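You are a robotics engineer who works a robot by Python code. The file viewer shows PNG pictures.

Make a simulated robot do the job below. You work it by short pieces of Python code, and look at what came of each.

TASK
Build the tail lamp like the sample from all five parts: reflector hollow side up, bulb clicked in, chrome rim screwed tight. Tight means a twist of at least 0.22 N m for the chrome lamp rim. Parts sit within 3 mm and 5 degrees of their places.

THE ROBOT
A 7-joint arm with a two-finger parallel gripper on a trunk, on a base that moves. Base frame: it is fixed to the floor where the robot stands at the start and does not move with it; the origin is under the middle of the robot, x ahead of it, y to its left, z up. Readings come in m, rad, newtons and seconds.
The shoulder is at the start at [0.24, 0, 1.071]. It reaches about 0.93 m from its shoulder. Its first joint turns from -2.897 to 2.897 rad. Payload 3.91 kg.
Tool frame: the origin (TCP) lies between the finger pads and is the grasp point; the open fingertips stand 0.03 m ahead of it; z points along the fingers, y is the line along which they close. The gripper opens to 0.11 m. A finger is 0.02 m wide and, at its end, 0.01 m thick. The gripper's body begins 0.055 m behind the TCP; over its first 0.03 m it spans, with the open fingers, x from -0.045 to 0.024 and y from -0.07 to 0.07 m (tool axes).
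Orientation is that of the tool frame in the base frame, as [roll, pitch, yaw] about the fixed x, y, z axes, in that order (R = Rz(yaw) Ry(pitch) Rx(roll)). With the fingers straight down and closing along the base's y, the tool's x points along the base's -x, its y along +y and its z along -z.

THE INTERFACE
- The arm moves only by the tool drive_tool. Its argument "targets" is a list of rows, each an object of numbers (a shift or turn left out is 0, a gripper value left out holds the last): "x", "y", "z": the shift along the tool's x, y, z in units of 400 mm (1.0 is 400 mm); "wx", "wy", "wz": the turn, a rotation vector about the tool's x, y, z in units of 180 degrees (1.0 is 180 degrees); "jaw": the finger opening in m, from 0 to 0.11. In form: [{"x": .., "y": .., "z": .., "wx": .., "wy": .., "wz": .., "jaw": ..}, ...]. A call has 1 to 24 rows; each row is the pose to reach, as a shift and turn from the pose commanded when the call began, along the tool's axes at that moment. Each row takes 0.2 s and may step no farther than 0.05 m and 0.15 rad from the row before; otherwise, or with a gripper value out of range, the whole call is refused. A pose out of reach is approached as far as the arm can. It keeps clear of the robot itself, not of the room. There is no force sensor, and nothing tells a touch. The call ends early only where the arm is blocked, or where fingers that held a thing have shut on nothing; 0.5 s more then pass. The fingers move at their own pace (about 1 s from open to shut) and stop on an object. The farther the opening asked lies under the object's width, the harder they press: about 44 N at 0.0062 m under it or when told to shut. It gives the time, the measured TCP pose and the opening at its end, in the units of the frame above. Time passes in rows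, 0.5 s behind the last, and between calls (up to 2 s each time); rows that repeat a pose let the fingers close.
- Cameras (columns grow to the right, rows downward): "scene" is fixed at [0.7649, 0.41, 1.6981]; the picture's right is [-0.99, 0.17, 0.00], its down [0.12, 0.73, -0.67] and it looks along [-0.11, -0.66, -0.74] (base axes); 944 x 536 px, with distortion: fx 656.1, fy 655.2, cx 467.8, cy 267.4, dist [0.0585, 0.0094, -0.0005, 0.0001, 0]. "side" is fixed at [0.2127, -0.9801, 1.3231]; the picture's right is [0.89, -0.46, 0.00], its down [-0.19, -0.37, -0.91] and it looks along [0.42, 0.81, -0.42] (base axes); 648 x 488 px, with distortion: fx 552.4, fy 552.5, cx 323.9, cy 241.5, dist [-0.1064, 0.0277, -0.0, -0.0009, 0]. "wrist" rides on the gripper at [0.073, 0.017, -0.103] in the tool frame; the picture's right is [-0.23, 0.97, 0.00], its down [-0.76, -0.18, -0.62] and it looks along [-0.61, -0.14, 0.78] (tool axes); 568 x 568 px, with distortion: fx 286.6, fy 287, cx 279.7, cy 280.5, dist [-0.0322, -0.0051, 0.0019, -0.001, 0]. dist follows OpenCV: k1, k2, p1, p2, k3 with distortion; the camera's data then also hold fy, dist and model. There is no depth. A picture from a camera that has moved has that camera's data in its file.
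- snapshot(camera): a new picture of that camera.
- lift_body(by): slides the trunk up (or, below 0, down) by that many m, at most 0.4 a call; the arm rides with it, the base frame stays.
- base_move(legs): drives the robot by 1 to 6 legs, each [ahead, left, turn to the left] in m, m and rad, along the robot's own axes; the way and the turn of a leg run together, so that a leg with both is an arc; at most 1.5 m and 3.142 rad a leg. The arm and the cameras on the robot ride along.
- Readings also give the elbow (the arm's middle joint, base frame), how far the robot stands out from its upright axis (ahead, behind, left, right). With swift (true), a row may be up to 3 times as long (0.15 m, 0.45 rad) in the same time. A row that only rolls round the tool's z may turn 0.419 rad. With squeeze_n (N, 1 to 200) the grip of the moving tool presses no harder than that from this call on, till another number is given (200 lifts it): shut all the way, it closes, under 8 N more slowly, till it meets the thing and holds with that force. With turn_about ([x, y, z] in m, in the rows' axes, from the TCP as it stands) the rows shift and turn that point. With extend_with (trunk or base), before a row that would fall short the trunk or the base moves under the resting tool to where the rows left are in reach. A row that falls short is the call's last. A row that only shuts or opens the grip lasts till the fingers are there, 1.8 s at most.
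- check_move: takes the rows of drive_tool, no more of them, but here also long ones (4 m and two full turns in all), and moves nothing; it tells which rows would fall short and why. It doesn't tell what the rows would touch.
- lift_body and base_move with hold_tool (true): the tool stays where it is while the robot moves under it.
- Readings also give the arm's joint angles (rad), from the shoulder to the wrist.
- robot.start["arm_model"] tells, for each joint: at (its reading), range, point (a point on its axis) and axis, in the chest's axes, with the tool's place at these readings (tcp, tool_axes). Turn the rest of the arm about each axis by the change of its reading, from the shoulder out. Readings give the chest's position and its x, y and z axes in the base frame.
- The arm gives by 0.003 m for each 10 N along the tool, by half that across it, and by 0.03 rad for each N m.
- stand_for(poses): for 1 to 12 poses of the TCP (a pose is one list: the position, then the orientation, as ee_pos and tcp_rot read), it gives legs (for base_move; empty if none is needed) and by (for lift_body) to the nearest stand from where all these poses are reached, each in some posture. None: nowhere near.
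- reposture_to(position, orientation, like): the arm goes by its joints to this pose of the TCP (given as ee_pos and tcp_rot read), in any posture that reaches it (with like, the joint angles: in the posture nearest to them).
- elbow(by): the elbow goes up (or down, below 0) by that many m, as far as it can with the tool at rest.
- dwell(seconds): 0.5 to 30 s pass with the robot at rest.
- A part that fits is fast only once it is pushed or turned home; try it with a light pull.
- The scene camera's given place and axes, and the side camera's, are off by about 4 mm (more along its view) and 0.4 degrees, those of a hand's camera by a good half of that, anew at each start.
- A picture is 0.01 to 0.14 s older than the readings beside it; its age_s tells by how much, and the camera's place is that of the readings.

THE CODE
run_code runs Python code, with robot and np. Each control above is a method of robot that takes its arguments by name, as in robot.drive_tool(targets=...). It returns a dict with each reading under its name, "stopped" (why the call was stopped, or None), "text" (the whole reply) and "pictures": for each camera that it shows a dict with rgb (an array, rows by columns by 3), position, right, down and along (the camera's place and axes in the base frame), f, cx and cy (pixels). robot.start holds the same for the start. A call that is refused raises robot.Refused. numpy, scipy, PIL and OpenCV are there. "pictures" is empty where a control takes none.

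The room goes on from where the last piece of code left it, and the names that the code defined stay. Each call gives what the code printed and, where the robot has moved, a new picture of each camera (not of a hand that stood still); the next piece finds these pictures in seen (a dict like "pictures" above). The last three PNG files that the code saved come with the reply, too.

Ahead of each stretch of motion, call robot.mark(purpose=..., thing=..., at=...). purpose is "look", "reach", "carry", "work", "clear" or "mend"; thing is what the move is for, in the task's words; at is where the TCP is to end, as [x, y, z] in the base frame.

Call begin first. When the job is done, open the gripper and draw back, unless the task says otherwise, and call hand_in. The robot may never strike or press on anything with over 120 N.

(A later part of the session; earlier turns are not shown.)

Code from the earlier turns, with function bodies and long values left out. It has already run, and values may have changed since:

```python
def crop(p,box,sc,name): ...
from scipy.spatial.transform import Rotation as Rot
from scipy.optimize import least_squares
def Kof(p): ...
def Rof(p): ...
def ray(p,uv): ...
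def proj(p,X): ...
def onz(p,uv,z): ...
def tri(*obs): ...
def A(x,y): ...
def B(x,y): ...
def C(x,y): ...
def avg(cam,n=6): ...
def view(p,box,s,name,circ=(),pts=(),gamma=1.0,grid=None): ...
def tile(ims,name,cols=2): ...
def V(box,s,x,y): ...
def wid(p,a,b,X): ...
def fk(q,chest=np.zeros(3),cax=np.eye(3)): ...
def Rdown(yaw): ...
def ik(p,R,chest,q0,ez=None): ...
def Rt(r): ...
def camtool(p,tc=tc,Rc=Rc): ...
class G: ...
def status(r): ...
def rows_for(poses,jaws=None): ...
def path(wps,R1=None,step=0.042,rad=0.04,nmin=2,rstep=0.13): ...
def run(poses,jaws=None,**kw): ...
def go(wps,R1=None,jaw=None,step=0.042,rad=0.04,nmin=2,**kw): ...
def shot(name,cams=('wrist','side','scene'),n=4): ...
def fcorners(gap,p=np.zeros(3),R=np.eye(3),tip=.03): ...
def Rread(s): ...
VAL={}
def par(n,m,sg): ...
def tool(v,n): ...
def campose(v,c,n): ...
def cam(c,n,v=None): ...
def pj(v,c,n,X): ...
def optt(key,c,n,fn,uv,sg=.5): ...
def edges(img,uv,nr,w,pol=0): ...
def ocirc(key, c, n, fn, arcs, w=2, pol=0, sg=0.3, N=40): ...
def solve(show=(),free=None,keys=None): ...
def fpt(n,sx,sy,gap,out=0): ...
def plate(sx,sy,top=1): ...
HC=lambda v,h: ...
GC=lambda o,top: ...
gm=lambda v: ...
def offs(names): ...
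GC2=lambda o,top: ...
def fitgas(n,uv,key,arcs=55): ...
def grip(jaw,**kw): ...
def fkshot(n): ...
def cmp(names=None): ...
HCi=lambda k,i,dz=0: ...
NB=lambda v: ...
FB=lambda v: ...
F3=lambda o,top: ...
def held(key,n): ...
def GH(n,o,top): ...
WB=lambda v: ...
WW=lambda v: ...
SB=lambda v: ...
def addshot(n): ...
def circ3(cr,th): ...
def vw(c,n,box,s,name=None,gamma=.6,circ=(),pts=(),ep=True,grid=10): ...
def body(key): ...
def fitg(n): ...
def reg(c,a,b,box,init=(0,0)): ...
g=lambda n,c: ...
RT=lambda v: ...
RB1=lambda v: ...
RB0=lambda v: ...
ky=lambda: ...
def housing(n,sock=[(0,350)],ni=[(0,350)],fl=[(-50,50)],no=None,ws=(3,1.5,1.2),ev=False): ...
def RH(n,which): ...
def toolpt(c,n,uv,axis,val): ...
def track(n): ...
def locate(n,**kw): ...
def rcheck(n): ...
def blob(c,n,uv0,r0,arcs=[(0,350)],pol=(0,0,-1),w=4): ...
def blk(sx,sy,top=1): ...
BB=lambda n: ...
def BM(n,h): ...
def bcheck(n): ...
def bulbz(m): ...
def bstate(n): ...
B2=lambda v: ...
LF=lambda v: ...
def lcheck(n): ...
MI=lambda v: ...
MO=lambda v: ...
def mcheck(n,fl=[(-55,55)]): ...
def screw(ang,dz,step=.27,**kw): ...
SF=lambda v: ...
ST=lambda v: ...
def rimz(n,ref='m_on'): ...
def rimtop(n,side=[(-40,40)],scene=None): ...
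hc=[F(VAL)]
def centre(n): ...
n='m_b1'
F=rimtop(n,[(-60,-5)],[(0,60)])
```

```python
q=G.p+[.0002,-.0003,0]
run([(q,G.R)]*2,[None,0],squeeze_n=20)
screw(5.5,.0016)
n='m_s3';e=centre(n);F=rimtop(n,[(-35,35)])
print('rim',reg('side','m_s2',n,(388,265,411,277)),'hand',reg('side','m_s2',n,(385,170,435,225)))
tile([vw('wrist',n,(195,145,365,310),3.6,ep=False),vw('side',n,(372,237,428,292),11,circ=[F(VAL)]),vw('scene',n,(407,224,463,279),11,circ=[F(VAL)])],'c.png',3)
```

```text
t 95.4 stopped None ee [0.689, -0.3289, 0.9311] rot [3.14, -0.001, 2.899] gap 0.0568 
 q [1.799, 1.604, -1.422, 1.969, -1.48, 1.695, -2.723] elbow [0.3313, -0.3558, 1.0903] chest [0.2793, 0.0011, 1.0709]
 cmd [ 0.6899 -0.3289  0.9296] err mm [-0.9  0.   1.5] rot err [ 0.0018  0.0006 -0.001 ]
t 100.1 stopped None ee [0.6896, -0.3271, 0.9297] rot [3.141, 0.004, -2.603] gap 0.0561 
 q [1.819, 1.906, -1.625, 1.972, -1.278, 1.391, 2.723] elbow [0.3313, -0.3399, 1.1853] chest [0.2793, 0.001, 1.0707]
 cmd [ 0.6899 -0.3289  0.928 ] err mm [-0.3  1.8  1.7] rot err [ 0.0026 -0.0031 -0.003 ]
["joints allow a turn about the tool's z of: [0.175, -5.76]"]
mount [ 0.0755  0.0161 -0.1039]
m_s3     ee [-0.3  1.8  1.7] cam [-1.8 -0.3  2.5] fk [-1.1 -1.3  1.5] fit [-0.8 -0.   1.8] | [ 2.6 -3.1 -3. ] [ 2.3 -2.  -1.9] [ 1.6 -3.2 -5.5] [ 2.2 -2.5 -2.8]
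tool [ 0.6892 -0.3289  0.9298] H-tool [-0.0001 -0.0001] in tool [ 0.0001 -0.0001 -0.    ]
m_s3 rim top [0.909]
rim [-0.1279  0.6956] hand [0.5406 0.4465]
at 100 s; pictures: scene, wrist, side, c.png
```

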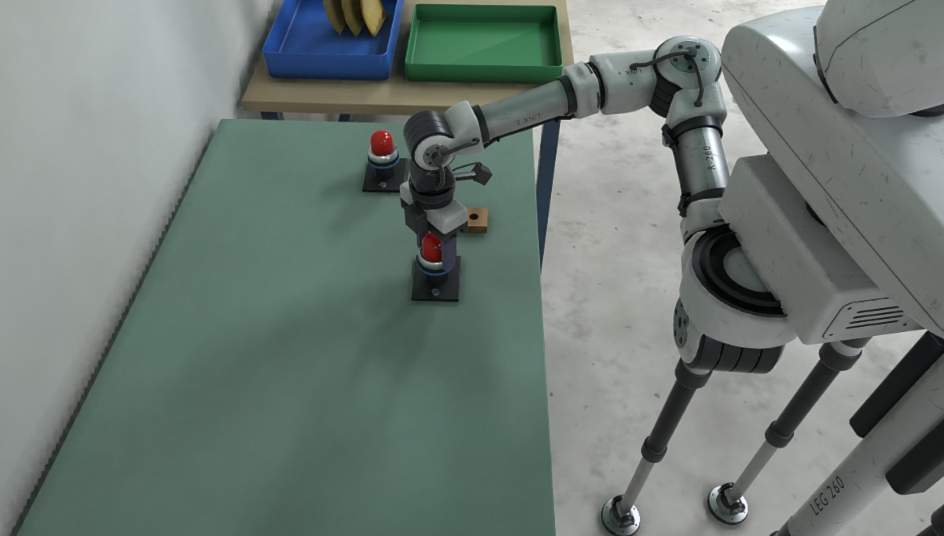

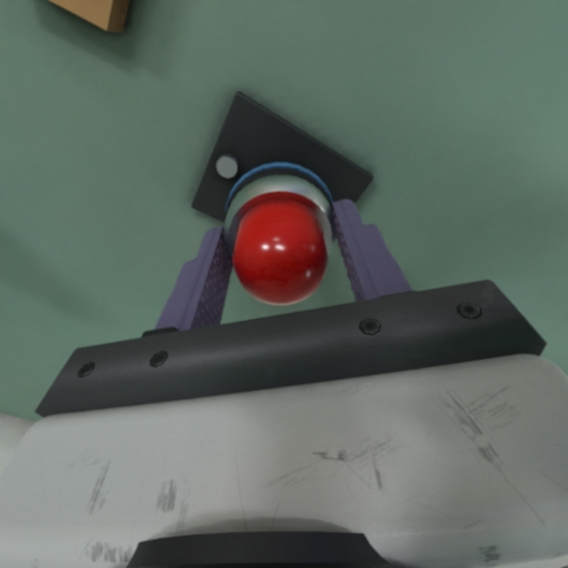

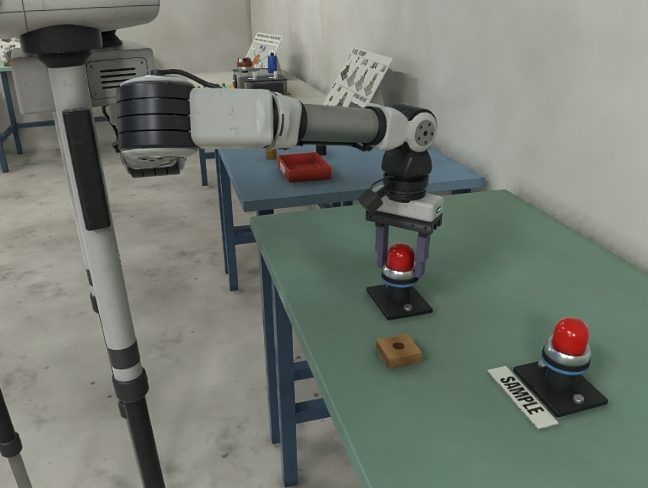

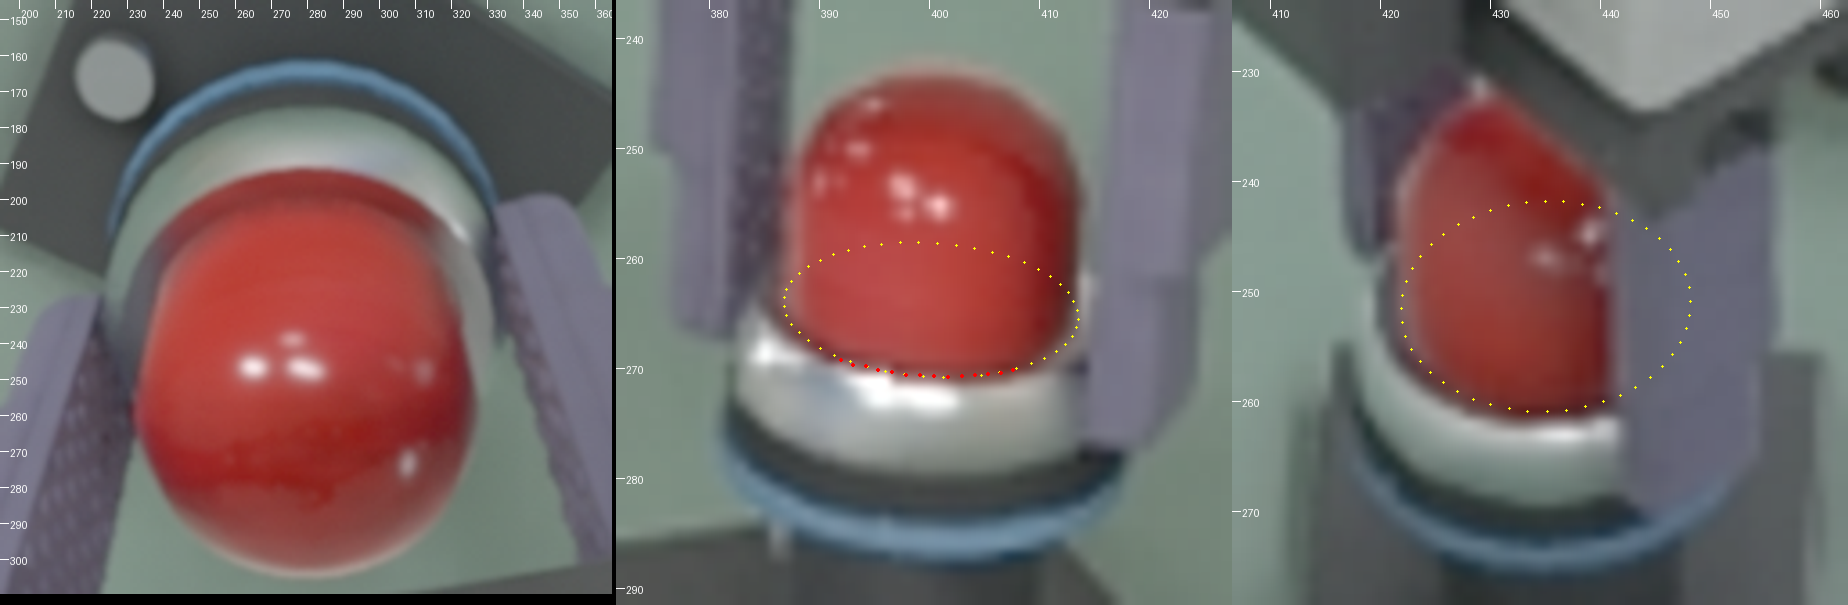

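```python
grip(.074)
screw(-5.5,.0002,step=.40)
n='m_b2';e=centre(n)
if np.linalg.norm(e)<.0015:
    grip(0,squeeze_n=20)
    screw(3.55,.0009)
    n='m_s4';e=centre(n);F=rimtop(n,[(-60,-35),(35,60)])
    print('rim vs s1',reg('side','m_s1',n,(383,263,391,271),(0,1.5)),reg('side','m_s1',n,(407,266,415,273),(0,1.5)))
    tile([vw('wrist',n,(195,145,365,310),3.6,ep=False),vw('side',n,(372,237,428,292),11,circ=[F(VAL)]),vw('scene',n,(407,224,463,279),11,circ=[F(VAL)])],'c.png',3)
```

```text
t 100.8 stopped None ee [0.6881, -0.3286, 0.93] rot [-3.137, -0.003, -2.605] gap 0.0743 
 q [1.82, 1.909, -1.627, 1.979, -1.283, 1.389, 2.73] elbow [0.3313, -0.3394, 1.1893] chest [0.2791, 0.0011, 1.0708]
 cmd [ 0.6899 -0.3289  0.928 ] err mm [-1.8  0.3  2. ] rot err [-0.0055  0.0002 -0.005 ]
t 104.1 stopped None ee [0.689, -0.3278, 0.9298] rot [3.14, 0.0, 2.902] gap 0.0743 
 q [1.801, 1.599, -1.421, 1.972, -1.485, 1.696, -2.723] elbow [0.3322, -0.3573, 1.0851] chest [0.2792, 0.001, 1.0705]
 cmd [ 0.6899 -0.3289  0.9278] err mm [-0.9  1.1  2. ] rot err [ 0.0015 -0.0004  0.002 ]
["joints allow a turn about the tool's z of: [5.76, -0.175]"]
mount [ 0.0719  0.0158 -0.1034]
m_b2     ee [-0.9  1.1  2. ] cam [-0.1 -0.5  2.1] fk [-0.5 -0.4  2.1] fit [-0.5  0.3  2.1] | [ 1.5 -0.4  2. ] [3.  2.3 2.9] [ 1.  -1.4  1.5] [1.9 0.4 2.8]
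tool [ 0.6895 -0.3286  0.9299] H-tool [-0.0003 -0.0005] in tool [ 0.0002 -0.0005 -0.    ]
t 105.6 stopped None ee [0.6899, -0.3289, 0.9304] rot [3.139, 0.001, 2.899] gap 0.057 
 q [1.801, 1.599, -1.421, 1.97, -1.484, 1.695, -2.721] elbow [0.3322, -0.3573, 1.0851] chest [0.2792, 0.0011, 1.0705]
 cmd [ 0.6899 -0.3289  0.9278] err mm [-0.   0.   2.6] rot err [ 0.0023 -0.0016 -0.001 ]
t 109.3 stopped None ee [0.6896, -0.3272, 0.9287] rot [-3.14, -0.006, -0.646] gap 0.0555 
 q [1.819, 1.745, -1.522, 1.976, -1.393, 1.543, 0.808] elbow [0.3274, -0.3509, 1.1353] chest [0.2792, 0.0013, 1.0708]
 cmd [ 0.6899 -0.3289  0.9269] err mm [-0.3  1.7  1.8] rot err [-0.0024 -0.0057  0.004 ]
["joints allow a turn about the tool's z of: [2.094, -3.84]"]
mount [ 0.0736  0.0197 -0.1025]
m_s4     ee [-0.3  1.7  1.8] cam [-1.6 -0.7  1.1] fk [-0.9 -0.6  0.9] fit [-1.2  0.1  1.1] | [-2.4 -5.7  4. ] [-4.9 -5.9  4.7] [-0.9 -3.9  1. ] [-2.7 -4.8  3.9]
tool [ 0.6888 -0.3288  0.928 ] H-tool [ 0.0003 -0.0002] in tool [ 0.0003 -0.      0.    ]
m_s4 rim top [0.9082]
rim vs s1 [-0.0841  1.1175] [-0.1769  1.2973]
at 109 s; pictures: scene, wrist, side, c.png
```

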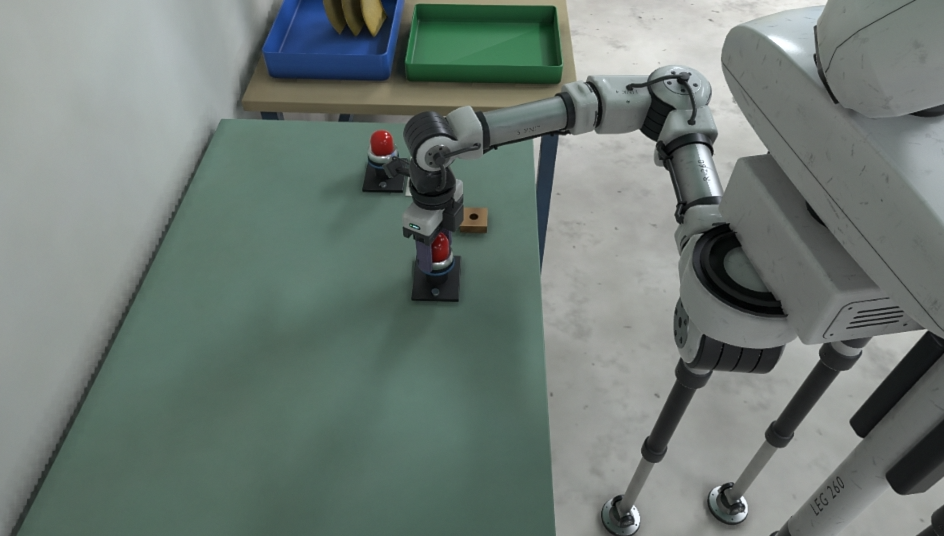

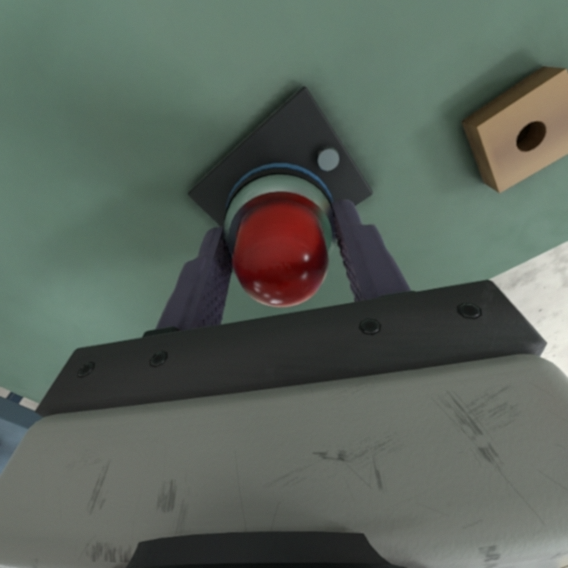

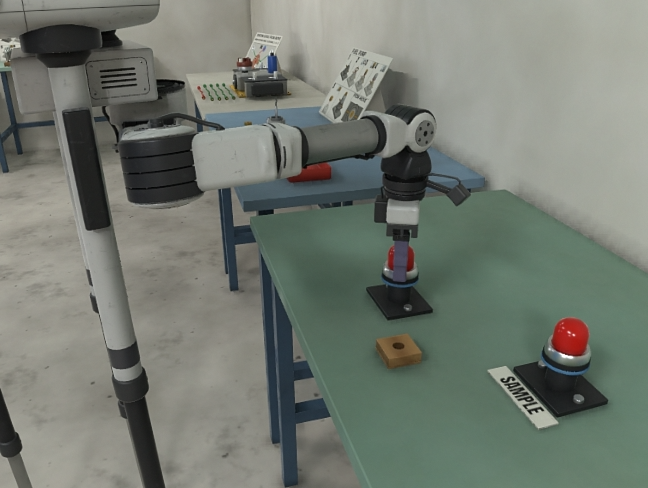

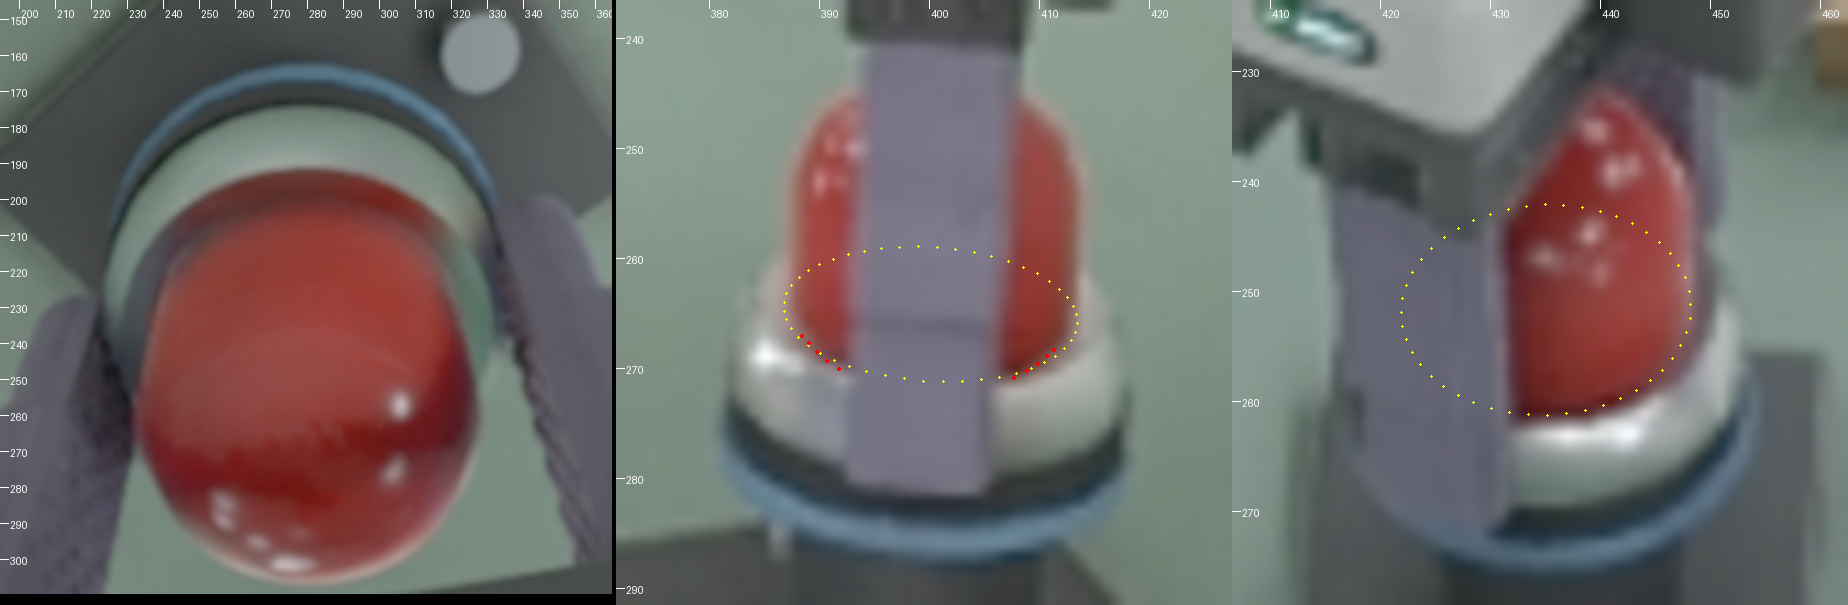

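```python
screw(1.95,.0003,step=.22)
n='m_s5';e=centre(n);F=rimtop(n,[(-35,35)])
print('rim vs s3',reg('side','m_s3',n,(388,265,411,277)),'hand',reg('side','m_s3',n,(385,170,435,225)))
tile([vw('wrist',n,(195,145,365,310),3.6,ep=False),vw('side',n,(372,237,428,292),11,circ=[F(VAL)]),vw('scene',n,(407,224,463,279),11,circ=[F(VAL)])],'c.png',3)
```

```text
t 111.8 stopped None ee [0.6907, -0.3284, 0.9278] rot [-3.14, 0.001, -2.591] gap 0.0572 
 q [1.817, 1.887, -1.616, 1.974, -1.297, 1.407, 2.721] elbow [0.3314, -0.3409, 1.1849] chest [0.2791, 0.0011, 1.0711]
 cmd [ 0.6899 -0.3289  0.9266] err mm [0.8 0.5 1.2] rot err [-0.0008 -0.0017  0.009 ]
["joints allow a turn about the tool's z of: [0.175, -5.76]"]
mount [ 0.075   0.0173 -0.1027]
m_s5     ee [0.8 0.5 1.2] cam [-0.9 -0.5  0.7] fk [-0.6 -0.9  1.3] fit [-0.9 -0.1  1. ] | [-0.8 -1.7  9. ] [-3.7  0.7 11. ] [-2.3 -2.   6.5] [-2.2 -0.6  9.5]
tool [ 0.689  -0.329   0.9276] H-tool [0.0001 0.    ] in tool [-0.0001 -0.     -0.    ]
m_s5 rim top [0.9086]
rim vs s3 [0.0411 0.2121] hand [-0.1645  0.7516]
at 112 s; pictures: scene, wrist, side, c.png
```

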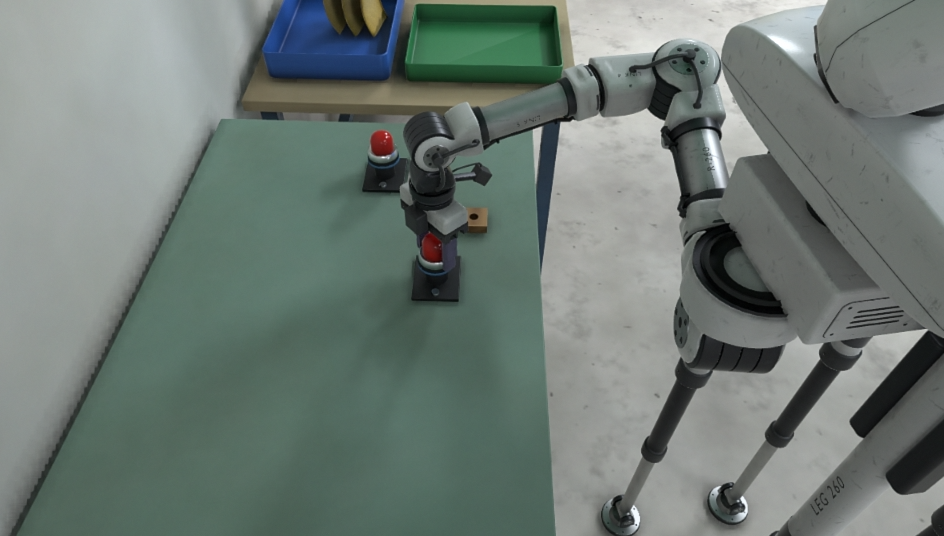

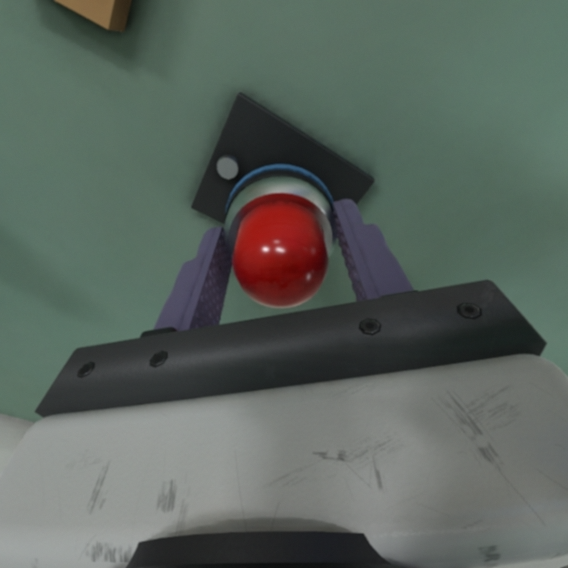

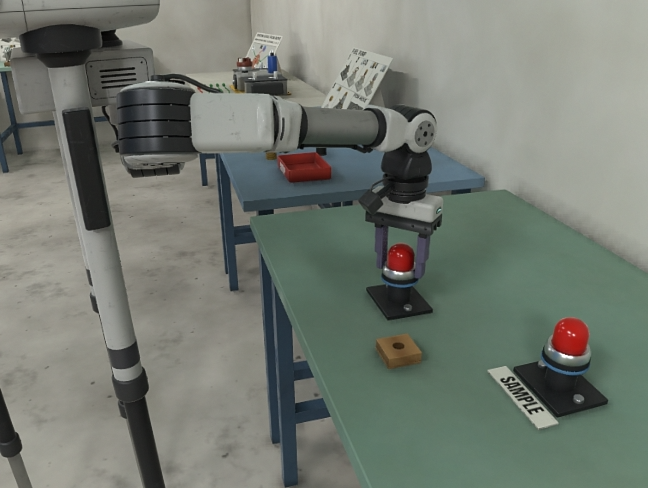

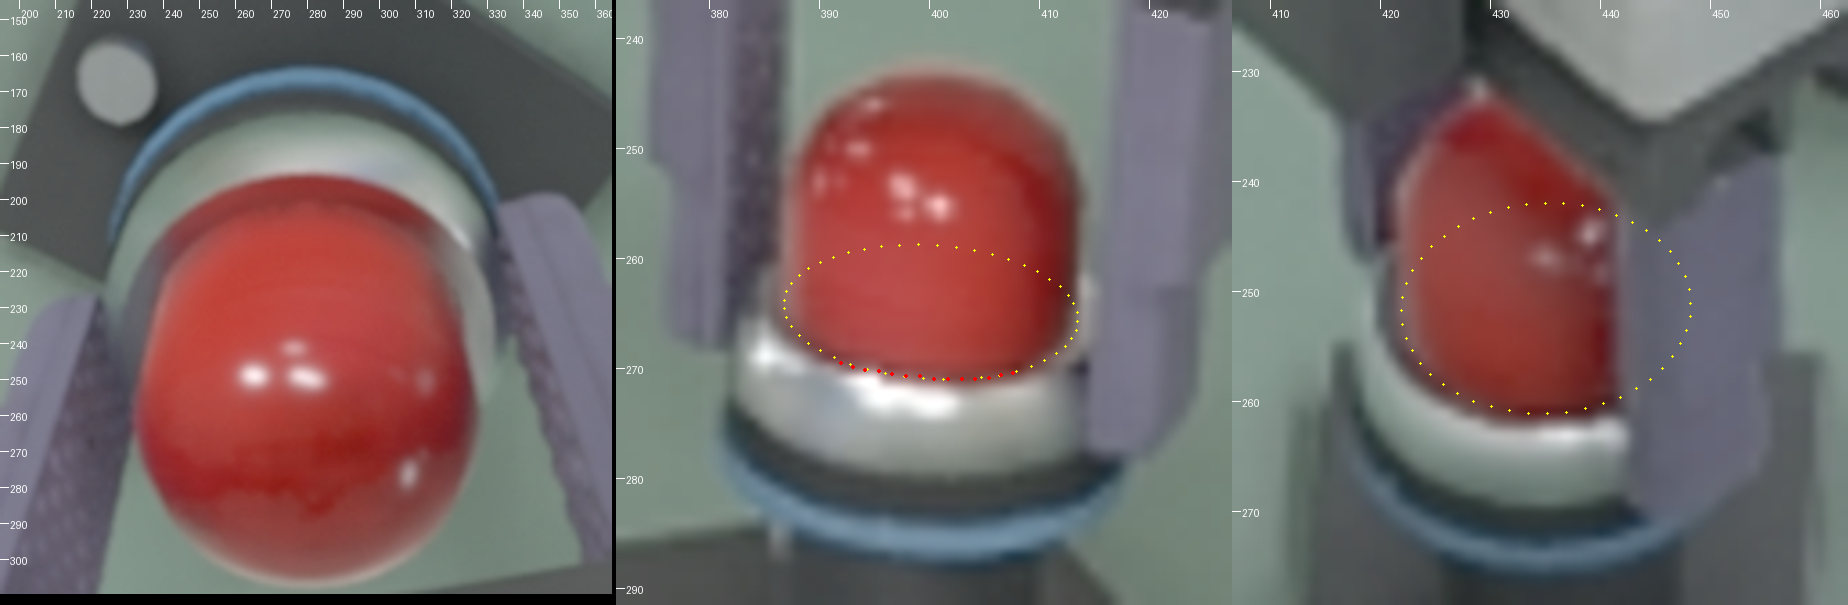

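```python
def relrot(a,b):
    boxes=[((225,84,262,116),.845),((352,163,386,195),.845),((182,190,212,220),.845),((211,150,245,183),.85),((95,5,145,42),.85)]
    ca=cam('wrist',a);X=[];U=[]
    for bx,z in boxes:
        uv=np.array(((bx[0]+bx[2]-1)/2,(bx[1]+bx[3]-1)/2));X.append(onz(ca,uv,z));U.append(uv+reg('wrist',a,b,bx))
    X=np.array(X);U=np.array(U);sg=np.array([.0008]*3+[.003,.003,.05])
    f=lambda x:np.r_[((pj({**VAL,'T'+a:VAL['T'+a]+x*sg},'wrist',a,X)-U)/.08).ravel(),x]
    s=least_squares(f,np.zeros(6));return (s.x*sg*1000).round(2),(np.sqrt(np.diag(np.linalg.inv(s.jac.T@s.jac)))*sg*1000)[5].round(2)
print('s3->s5',relrot('m_s3','m_s5'),'s2->s5',relrot('m_s2','m_s5'))
R1=G.R@Rot.from_rotvec([0,0,.012]).as_matrix()
run([(G.p,G.R),(G.p,G.R@Rot.from_rotvec([0,0,.006]).as_matrix()),(G.p,R1)],[0,0,0],squeeze_n=30)
n='m_t1';e=centre(n);print('hand turned (mm, mrad)',relrot('m_s5',n),'rim',reg('side','m_s5',n,(388,265,411,277)))
```

```text
s3->s5 (array([-0.21, -0.16, -1.53, -4.36,  3.06, 11.26]), np.float64(0.41)) s2->s5 (array([-0.03, -0.26, -1.71,  5.47,  1.22,  5.06]), np.float64(0.41))
t 112.6 stopped None ee [0.6905, -0.3285, 0.9278] rot [-3.138, 0.002, -2.603] gap 0.057 
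 q [1.819, 1.888, -1.616, 1.976, -1.297, 1.405, 2.731] elbow [0.3305, -0.3397, 1.1816] chest [0.2793, 0.001, 1.0711]
 cmd [ 0.6899 -0.3289  0.9266] err mm [0.6 0.4 1.2] rot err [-0.0021 -0.0036  0.009 ]
mount [ 0.0752  0.018  -0.1035]
m_t1     ee [0.6 0.4 1.2] cam [-1.8  0.3  1.6] fk [-1.1 -0.9  1.3] fit [-1.1 -0.2  1.3] | [-2.1 -3.6  9. ] [-1.7 -1.5 12. ] [-2.8 -3.1  8.4] [-2.2 -2.4 10.5]
tool [ 0.6888 -0.3291  0.9279] H-tool [0.0003 0.0001] in tool [-0.0003 -0.      0.    ]
hand turned (mm, mrad) (array([-0.09,  0.02, -0.12, -1.3 , -1.57, -8.67]), np.float64(0.41)) rim [-0.0087  0.004 ]
at 113 s; pictures: scene, wrist, side
```

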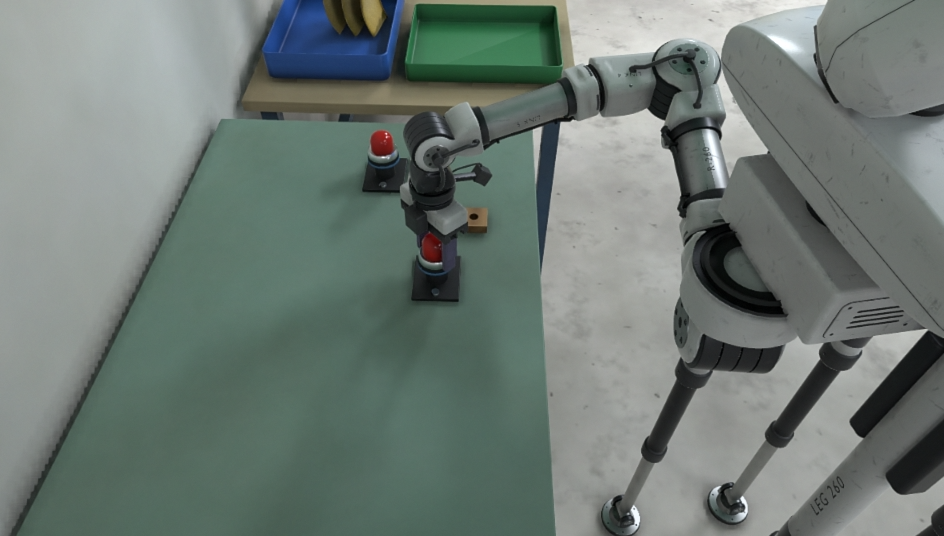

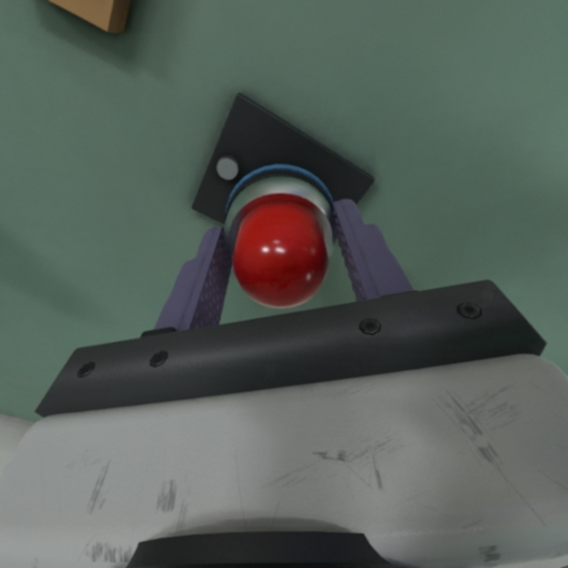

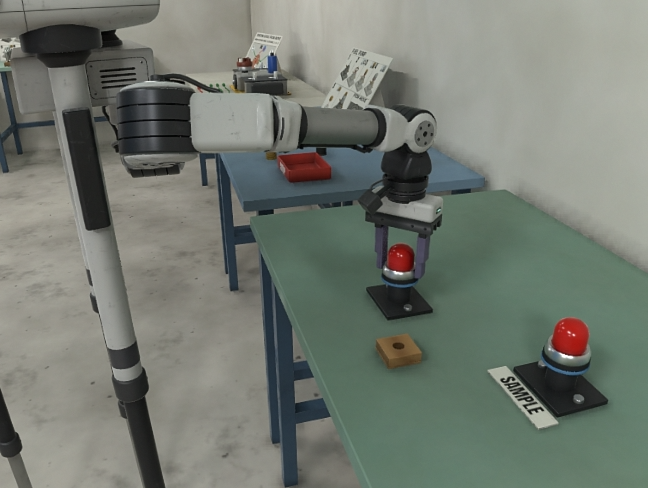

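```python
robot.mark(purpose='clear',thing='chrome rim',at=[.689,-.329,1.06])
grip(.085)
n='m_rel';e=centre(n);x,s_=relrot('m_t1',n);print('spring-back',x,s_,'torque N m',-x[5]/30,'rim',reg('side','m_t1',n,(388,265,411,277)))
F=rimtop(n,[(-75,75)],[(-70,20)]);print('sample',ST(VAL)[2])
```

```text
t 113.3 stopped None ee [0.687, -0.3285, 0.9282] rot [-3.14, 0.001, -2.611] gap 0.0849 
 q [1.822, 1.888, -1.618, 1.979, -1.295, 1.403, 2.74] elbow [0.3265, -0.3401, 1.1838] chest [0.2792, 0.0011, 1.0711]
 cmd [ 0.6899 -0.3289  0.9266] err mm [-2.9  0.4  1.6] rot err [-0.0009 -0.0017  0.001 ]
mount [ 0.0721  0.0163 -0.1021]
m_rel    ee [-2.9  0.4  1.6] cam [-1.7  0.1  0.5] fk [-2.4 -0.4  0.3] fit [-2.2 -0.1  0.7] | [-0.9 -1.7  1. ] [-2.   1.1  1.6] [ 0.3 -2.2 -1.7] [-0.9 -0.6  1. ]
tool [ 0.6877 -0.3291  0.9273] H-tool [0.0014 0.0001] in tool [-0.0012 -0.0006  0.    ]
spring-back [ -1.59   0.     0.06   0.64  -3.81 -12.32] 0.42 torque N m 0.4106666666666667 rim [0.0717 0.0103]
m_rel rim top [0.9082]
sample 0.9079849796861815
at 113 s; pictures: scene, wrist, side
```

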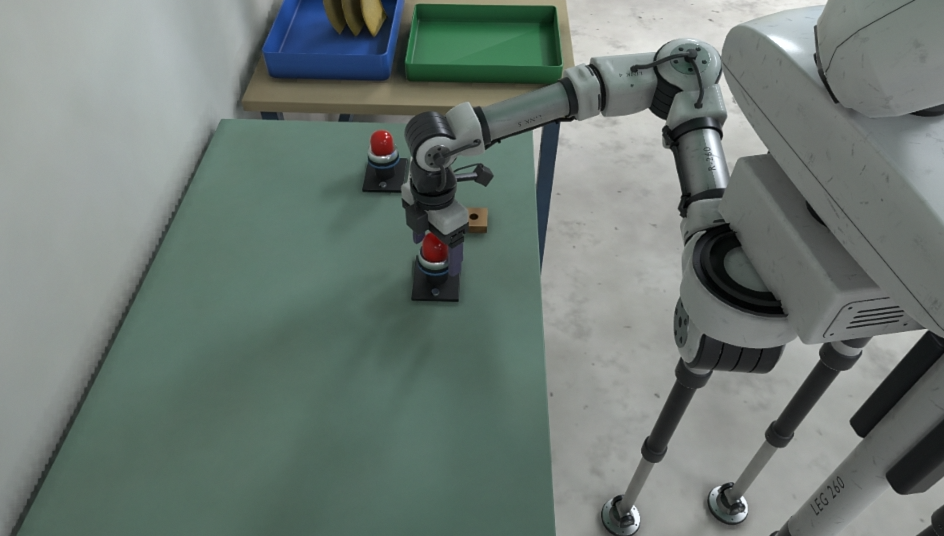

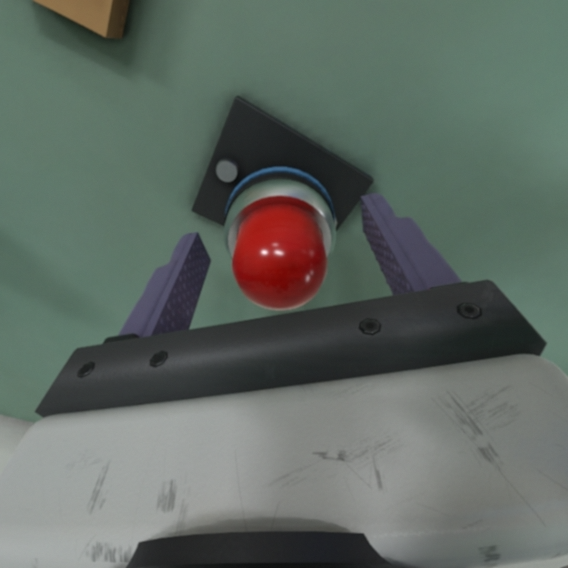

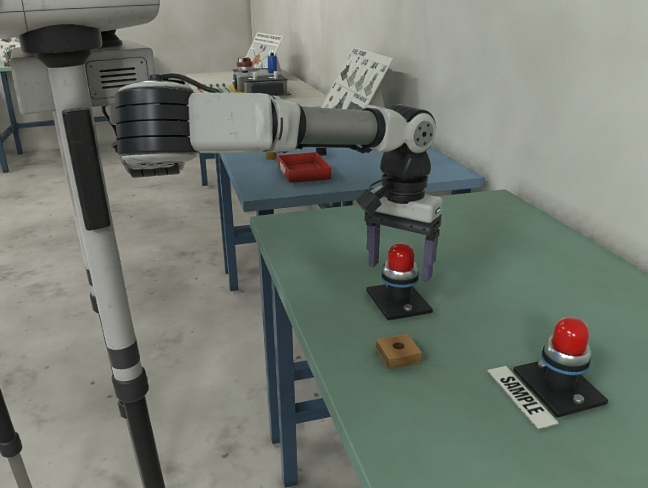

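```python
ps=path([[G.p[0],G.p[1],1.03],[.655,-.29,1.08]],rad=.03)
c=robot.check_move(targets=rows_for(ps))['text'];print(c)
if 'every row is in reach' not in c: ps=path([[G.p[0],G.p[1],1.06]])
run(ps)
n='end';shot(n);addshot(n)
F=rimtop(n,[(-75,75)],[(-70,70)]);print('sample',ST(VAL)[2])
for k,b in dict(block=(456,222,492,236),sample=(360,128,400,195),plate=(408,283,462,304),label=(404,155,428,198)).items(): print(k,reg('scene','start',n,b))
tile([vw('side',n,(362,235,438,325),7,ep=False),vw('side',n,(510,305,615,425),5.2,ep=False),vw('scene',n,(400,222,470,306),7.5,ep=False),vw('scene',n,(353,122,415,197),8.4,ep=False)],'c.png',2)
```

```text
every row is in reach
t 114.9 stopped None ee [0.6527, -0.2909, 1.0823] rot [-3.138, 0.001, -2.611] gap 0.0849 
 q [1.904, 1.922, -1.197, 1.983, -1.098, 1.745, 2.801] elbow [0.3017, -0.3256, 1.2076] chest [0.2792, 0.0009, 1.0705]
 cmd [ 0.655 -0.29   1.08 ] err mm [-2.3 -0.9  2.3] rot err [-0.0026 -0.0027  0.001 ]
mount [ 0.0733  0.0163 -0.1022]
end rim top [0.9084]
sample 0.9079849796861815
block [-0.0592  0.2383]
sample [0.0092 0.0173]
plate [0.0898 0.048 ]
label [ 0.0008 -0.0207]
at 115 s; pictures: scene, wrist, side, c.png
```

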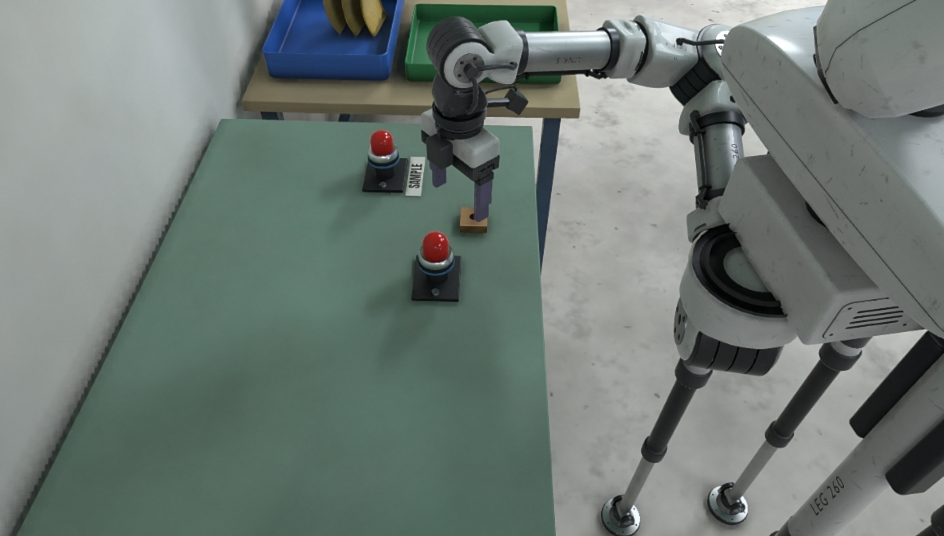

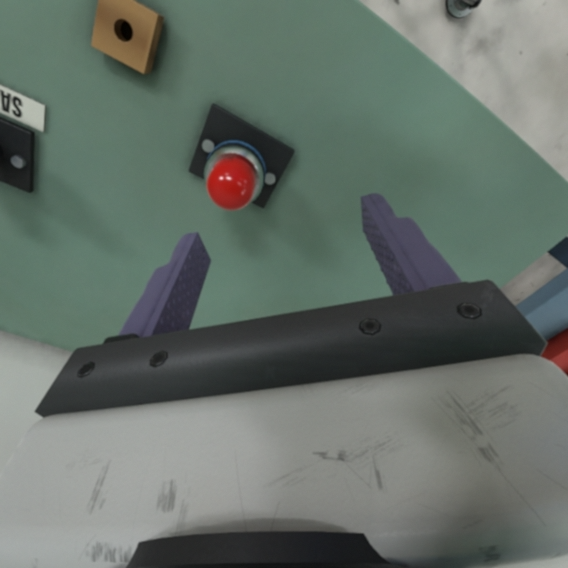

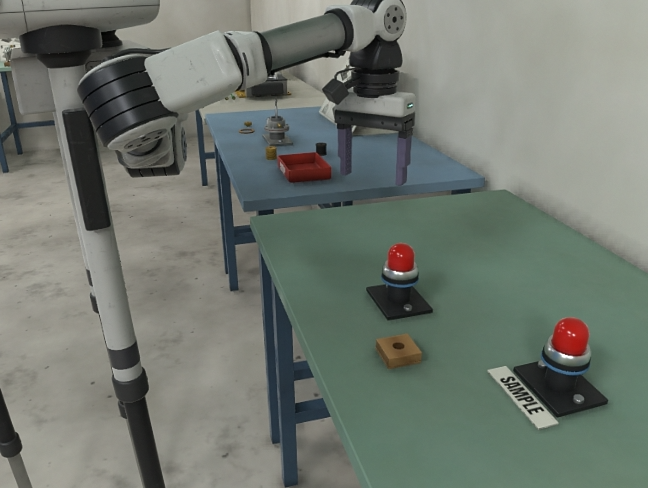

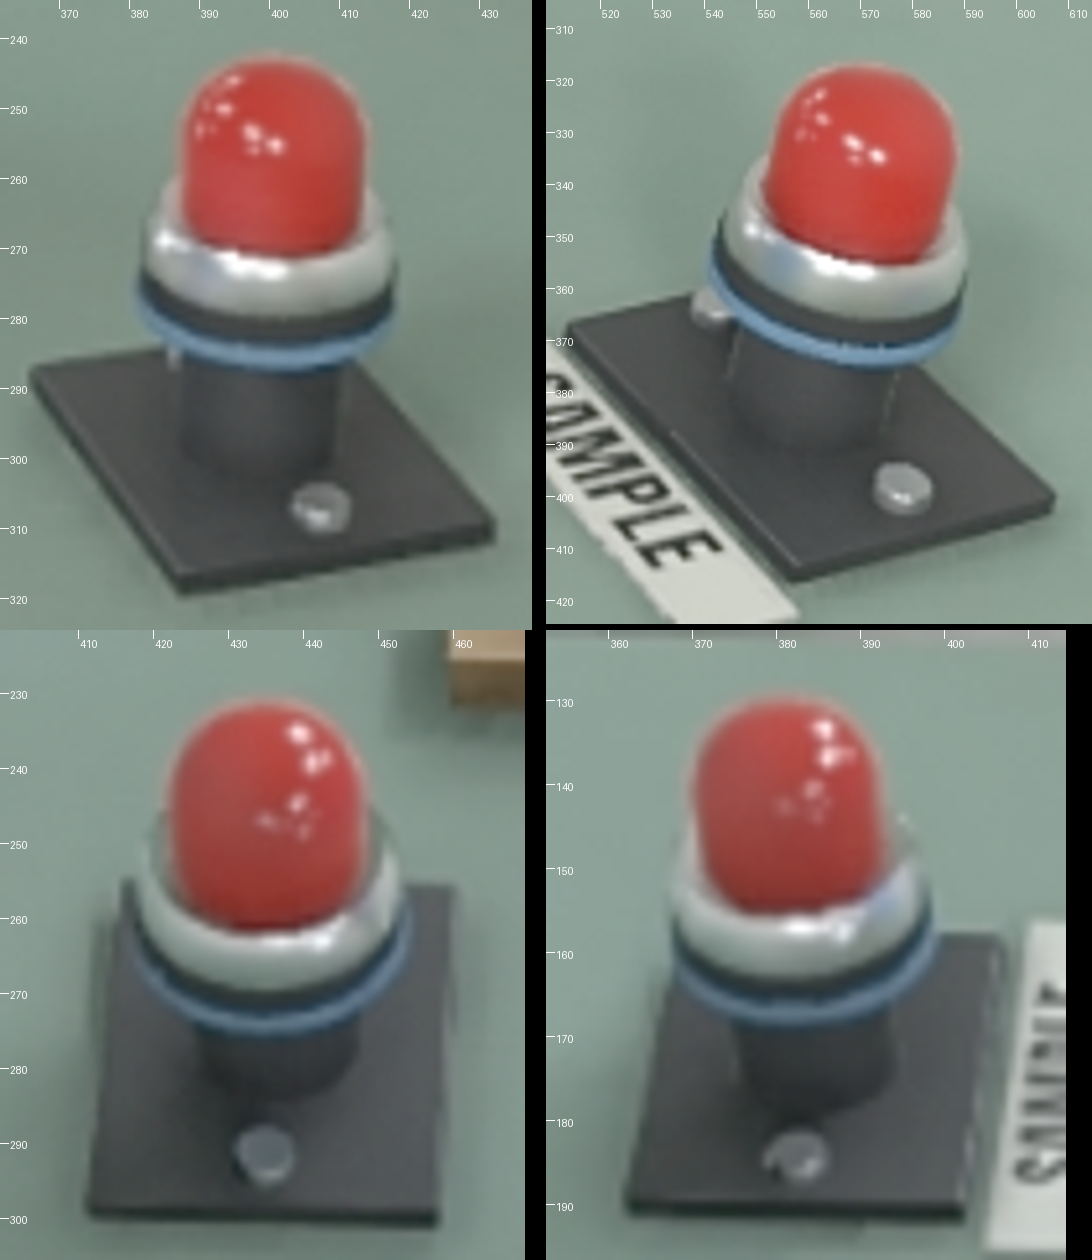

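Request:
hand_in()

```text
Handed in.
```

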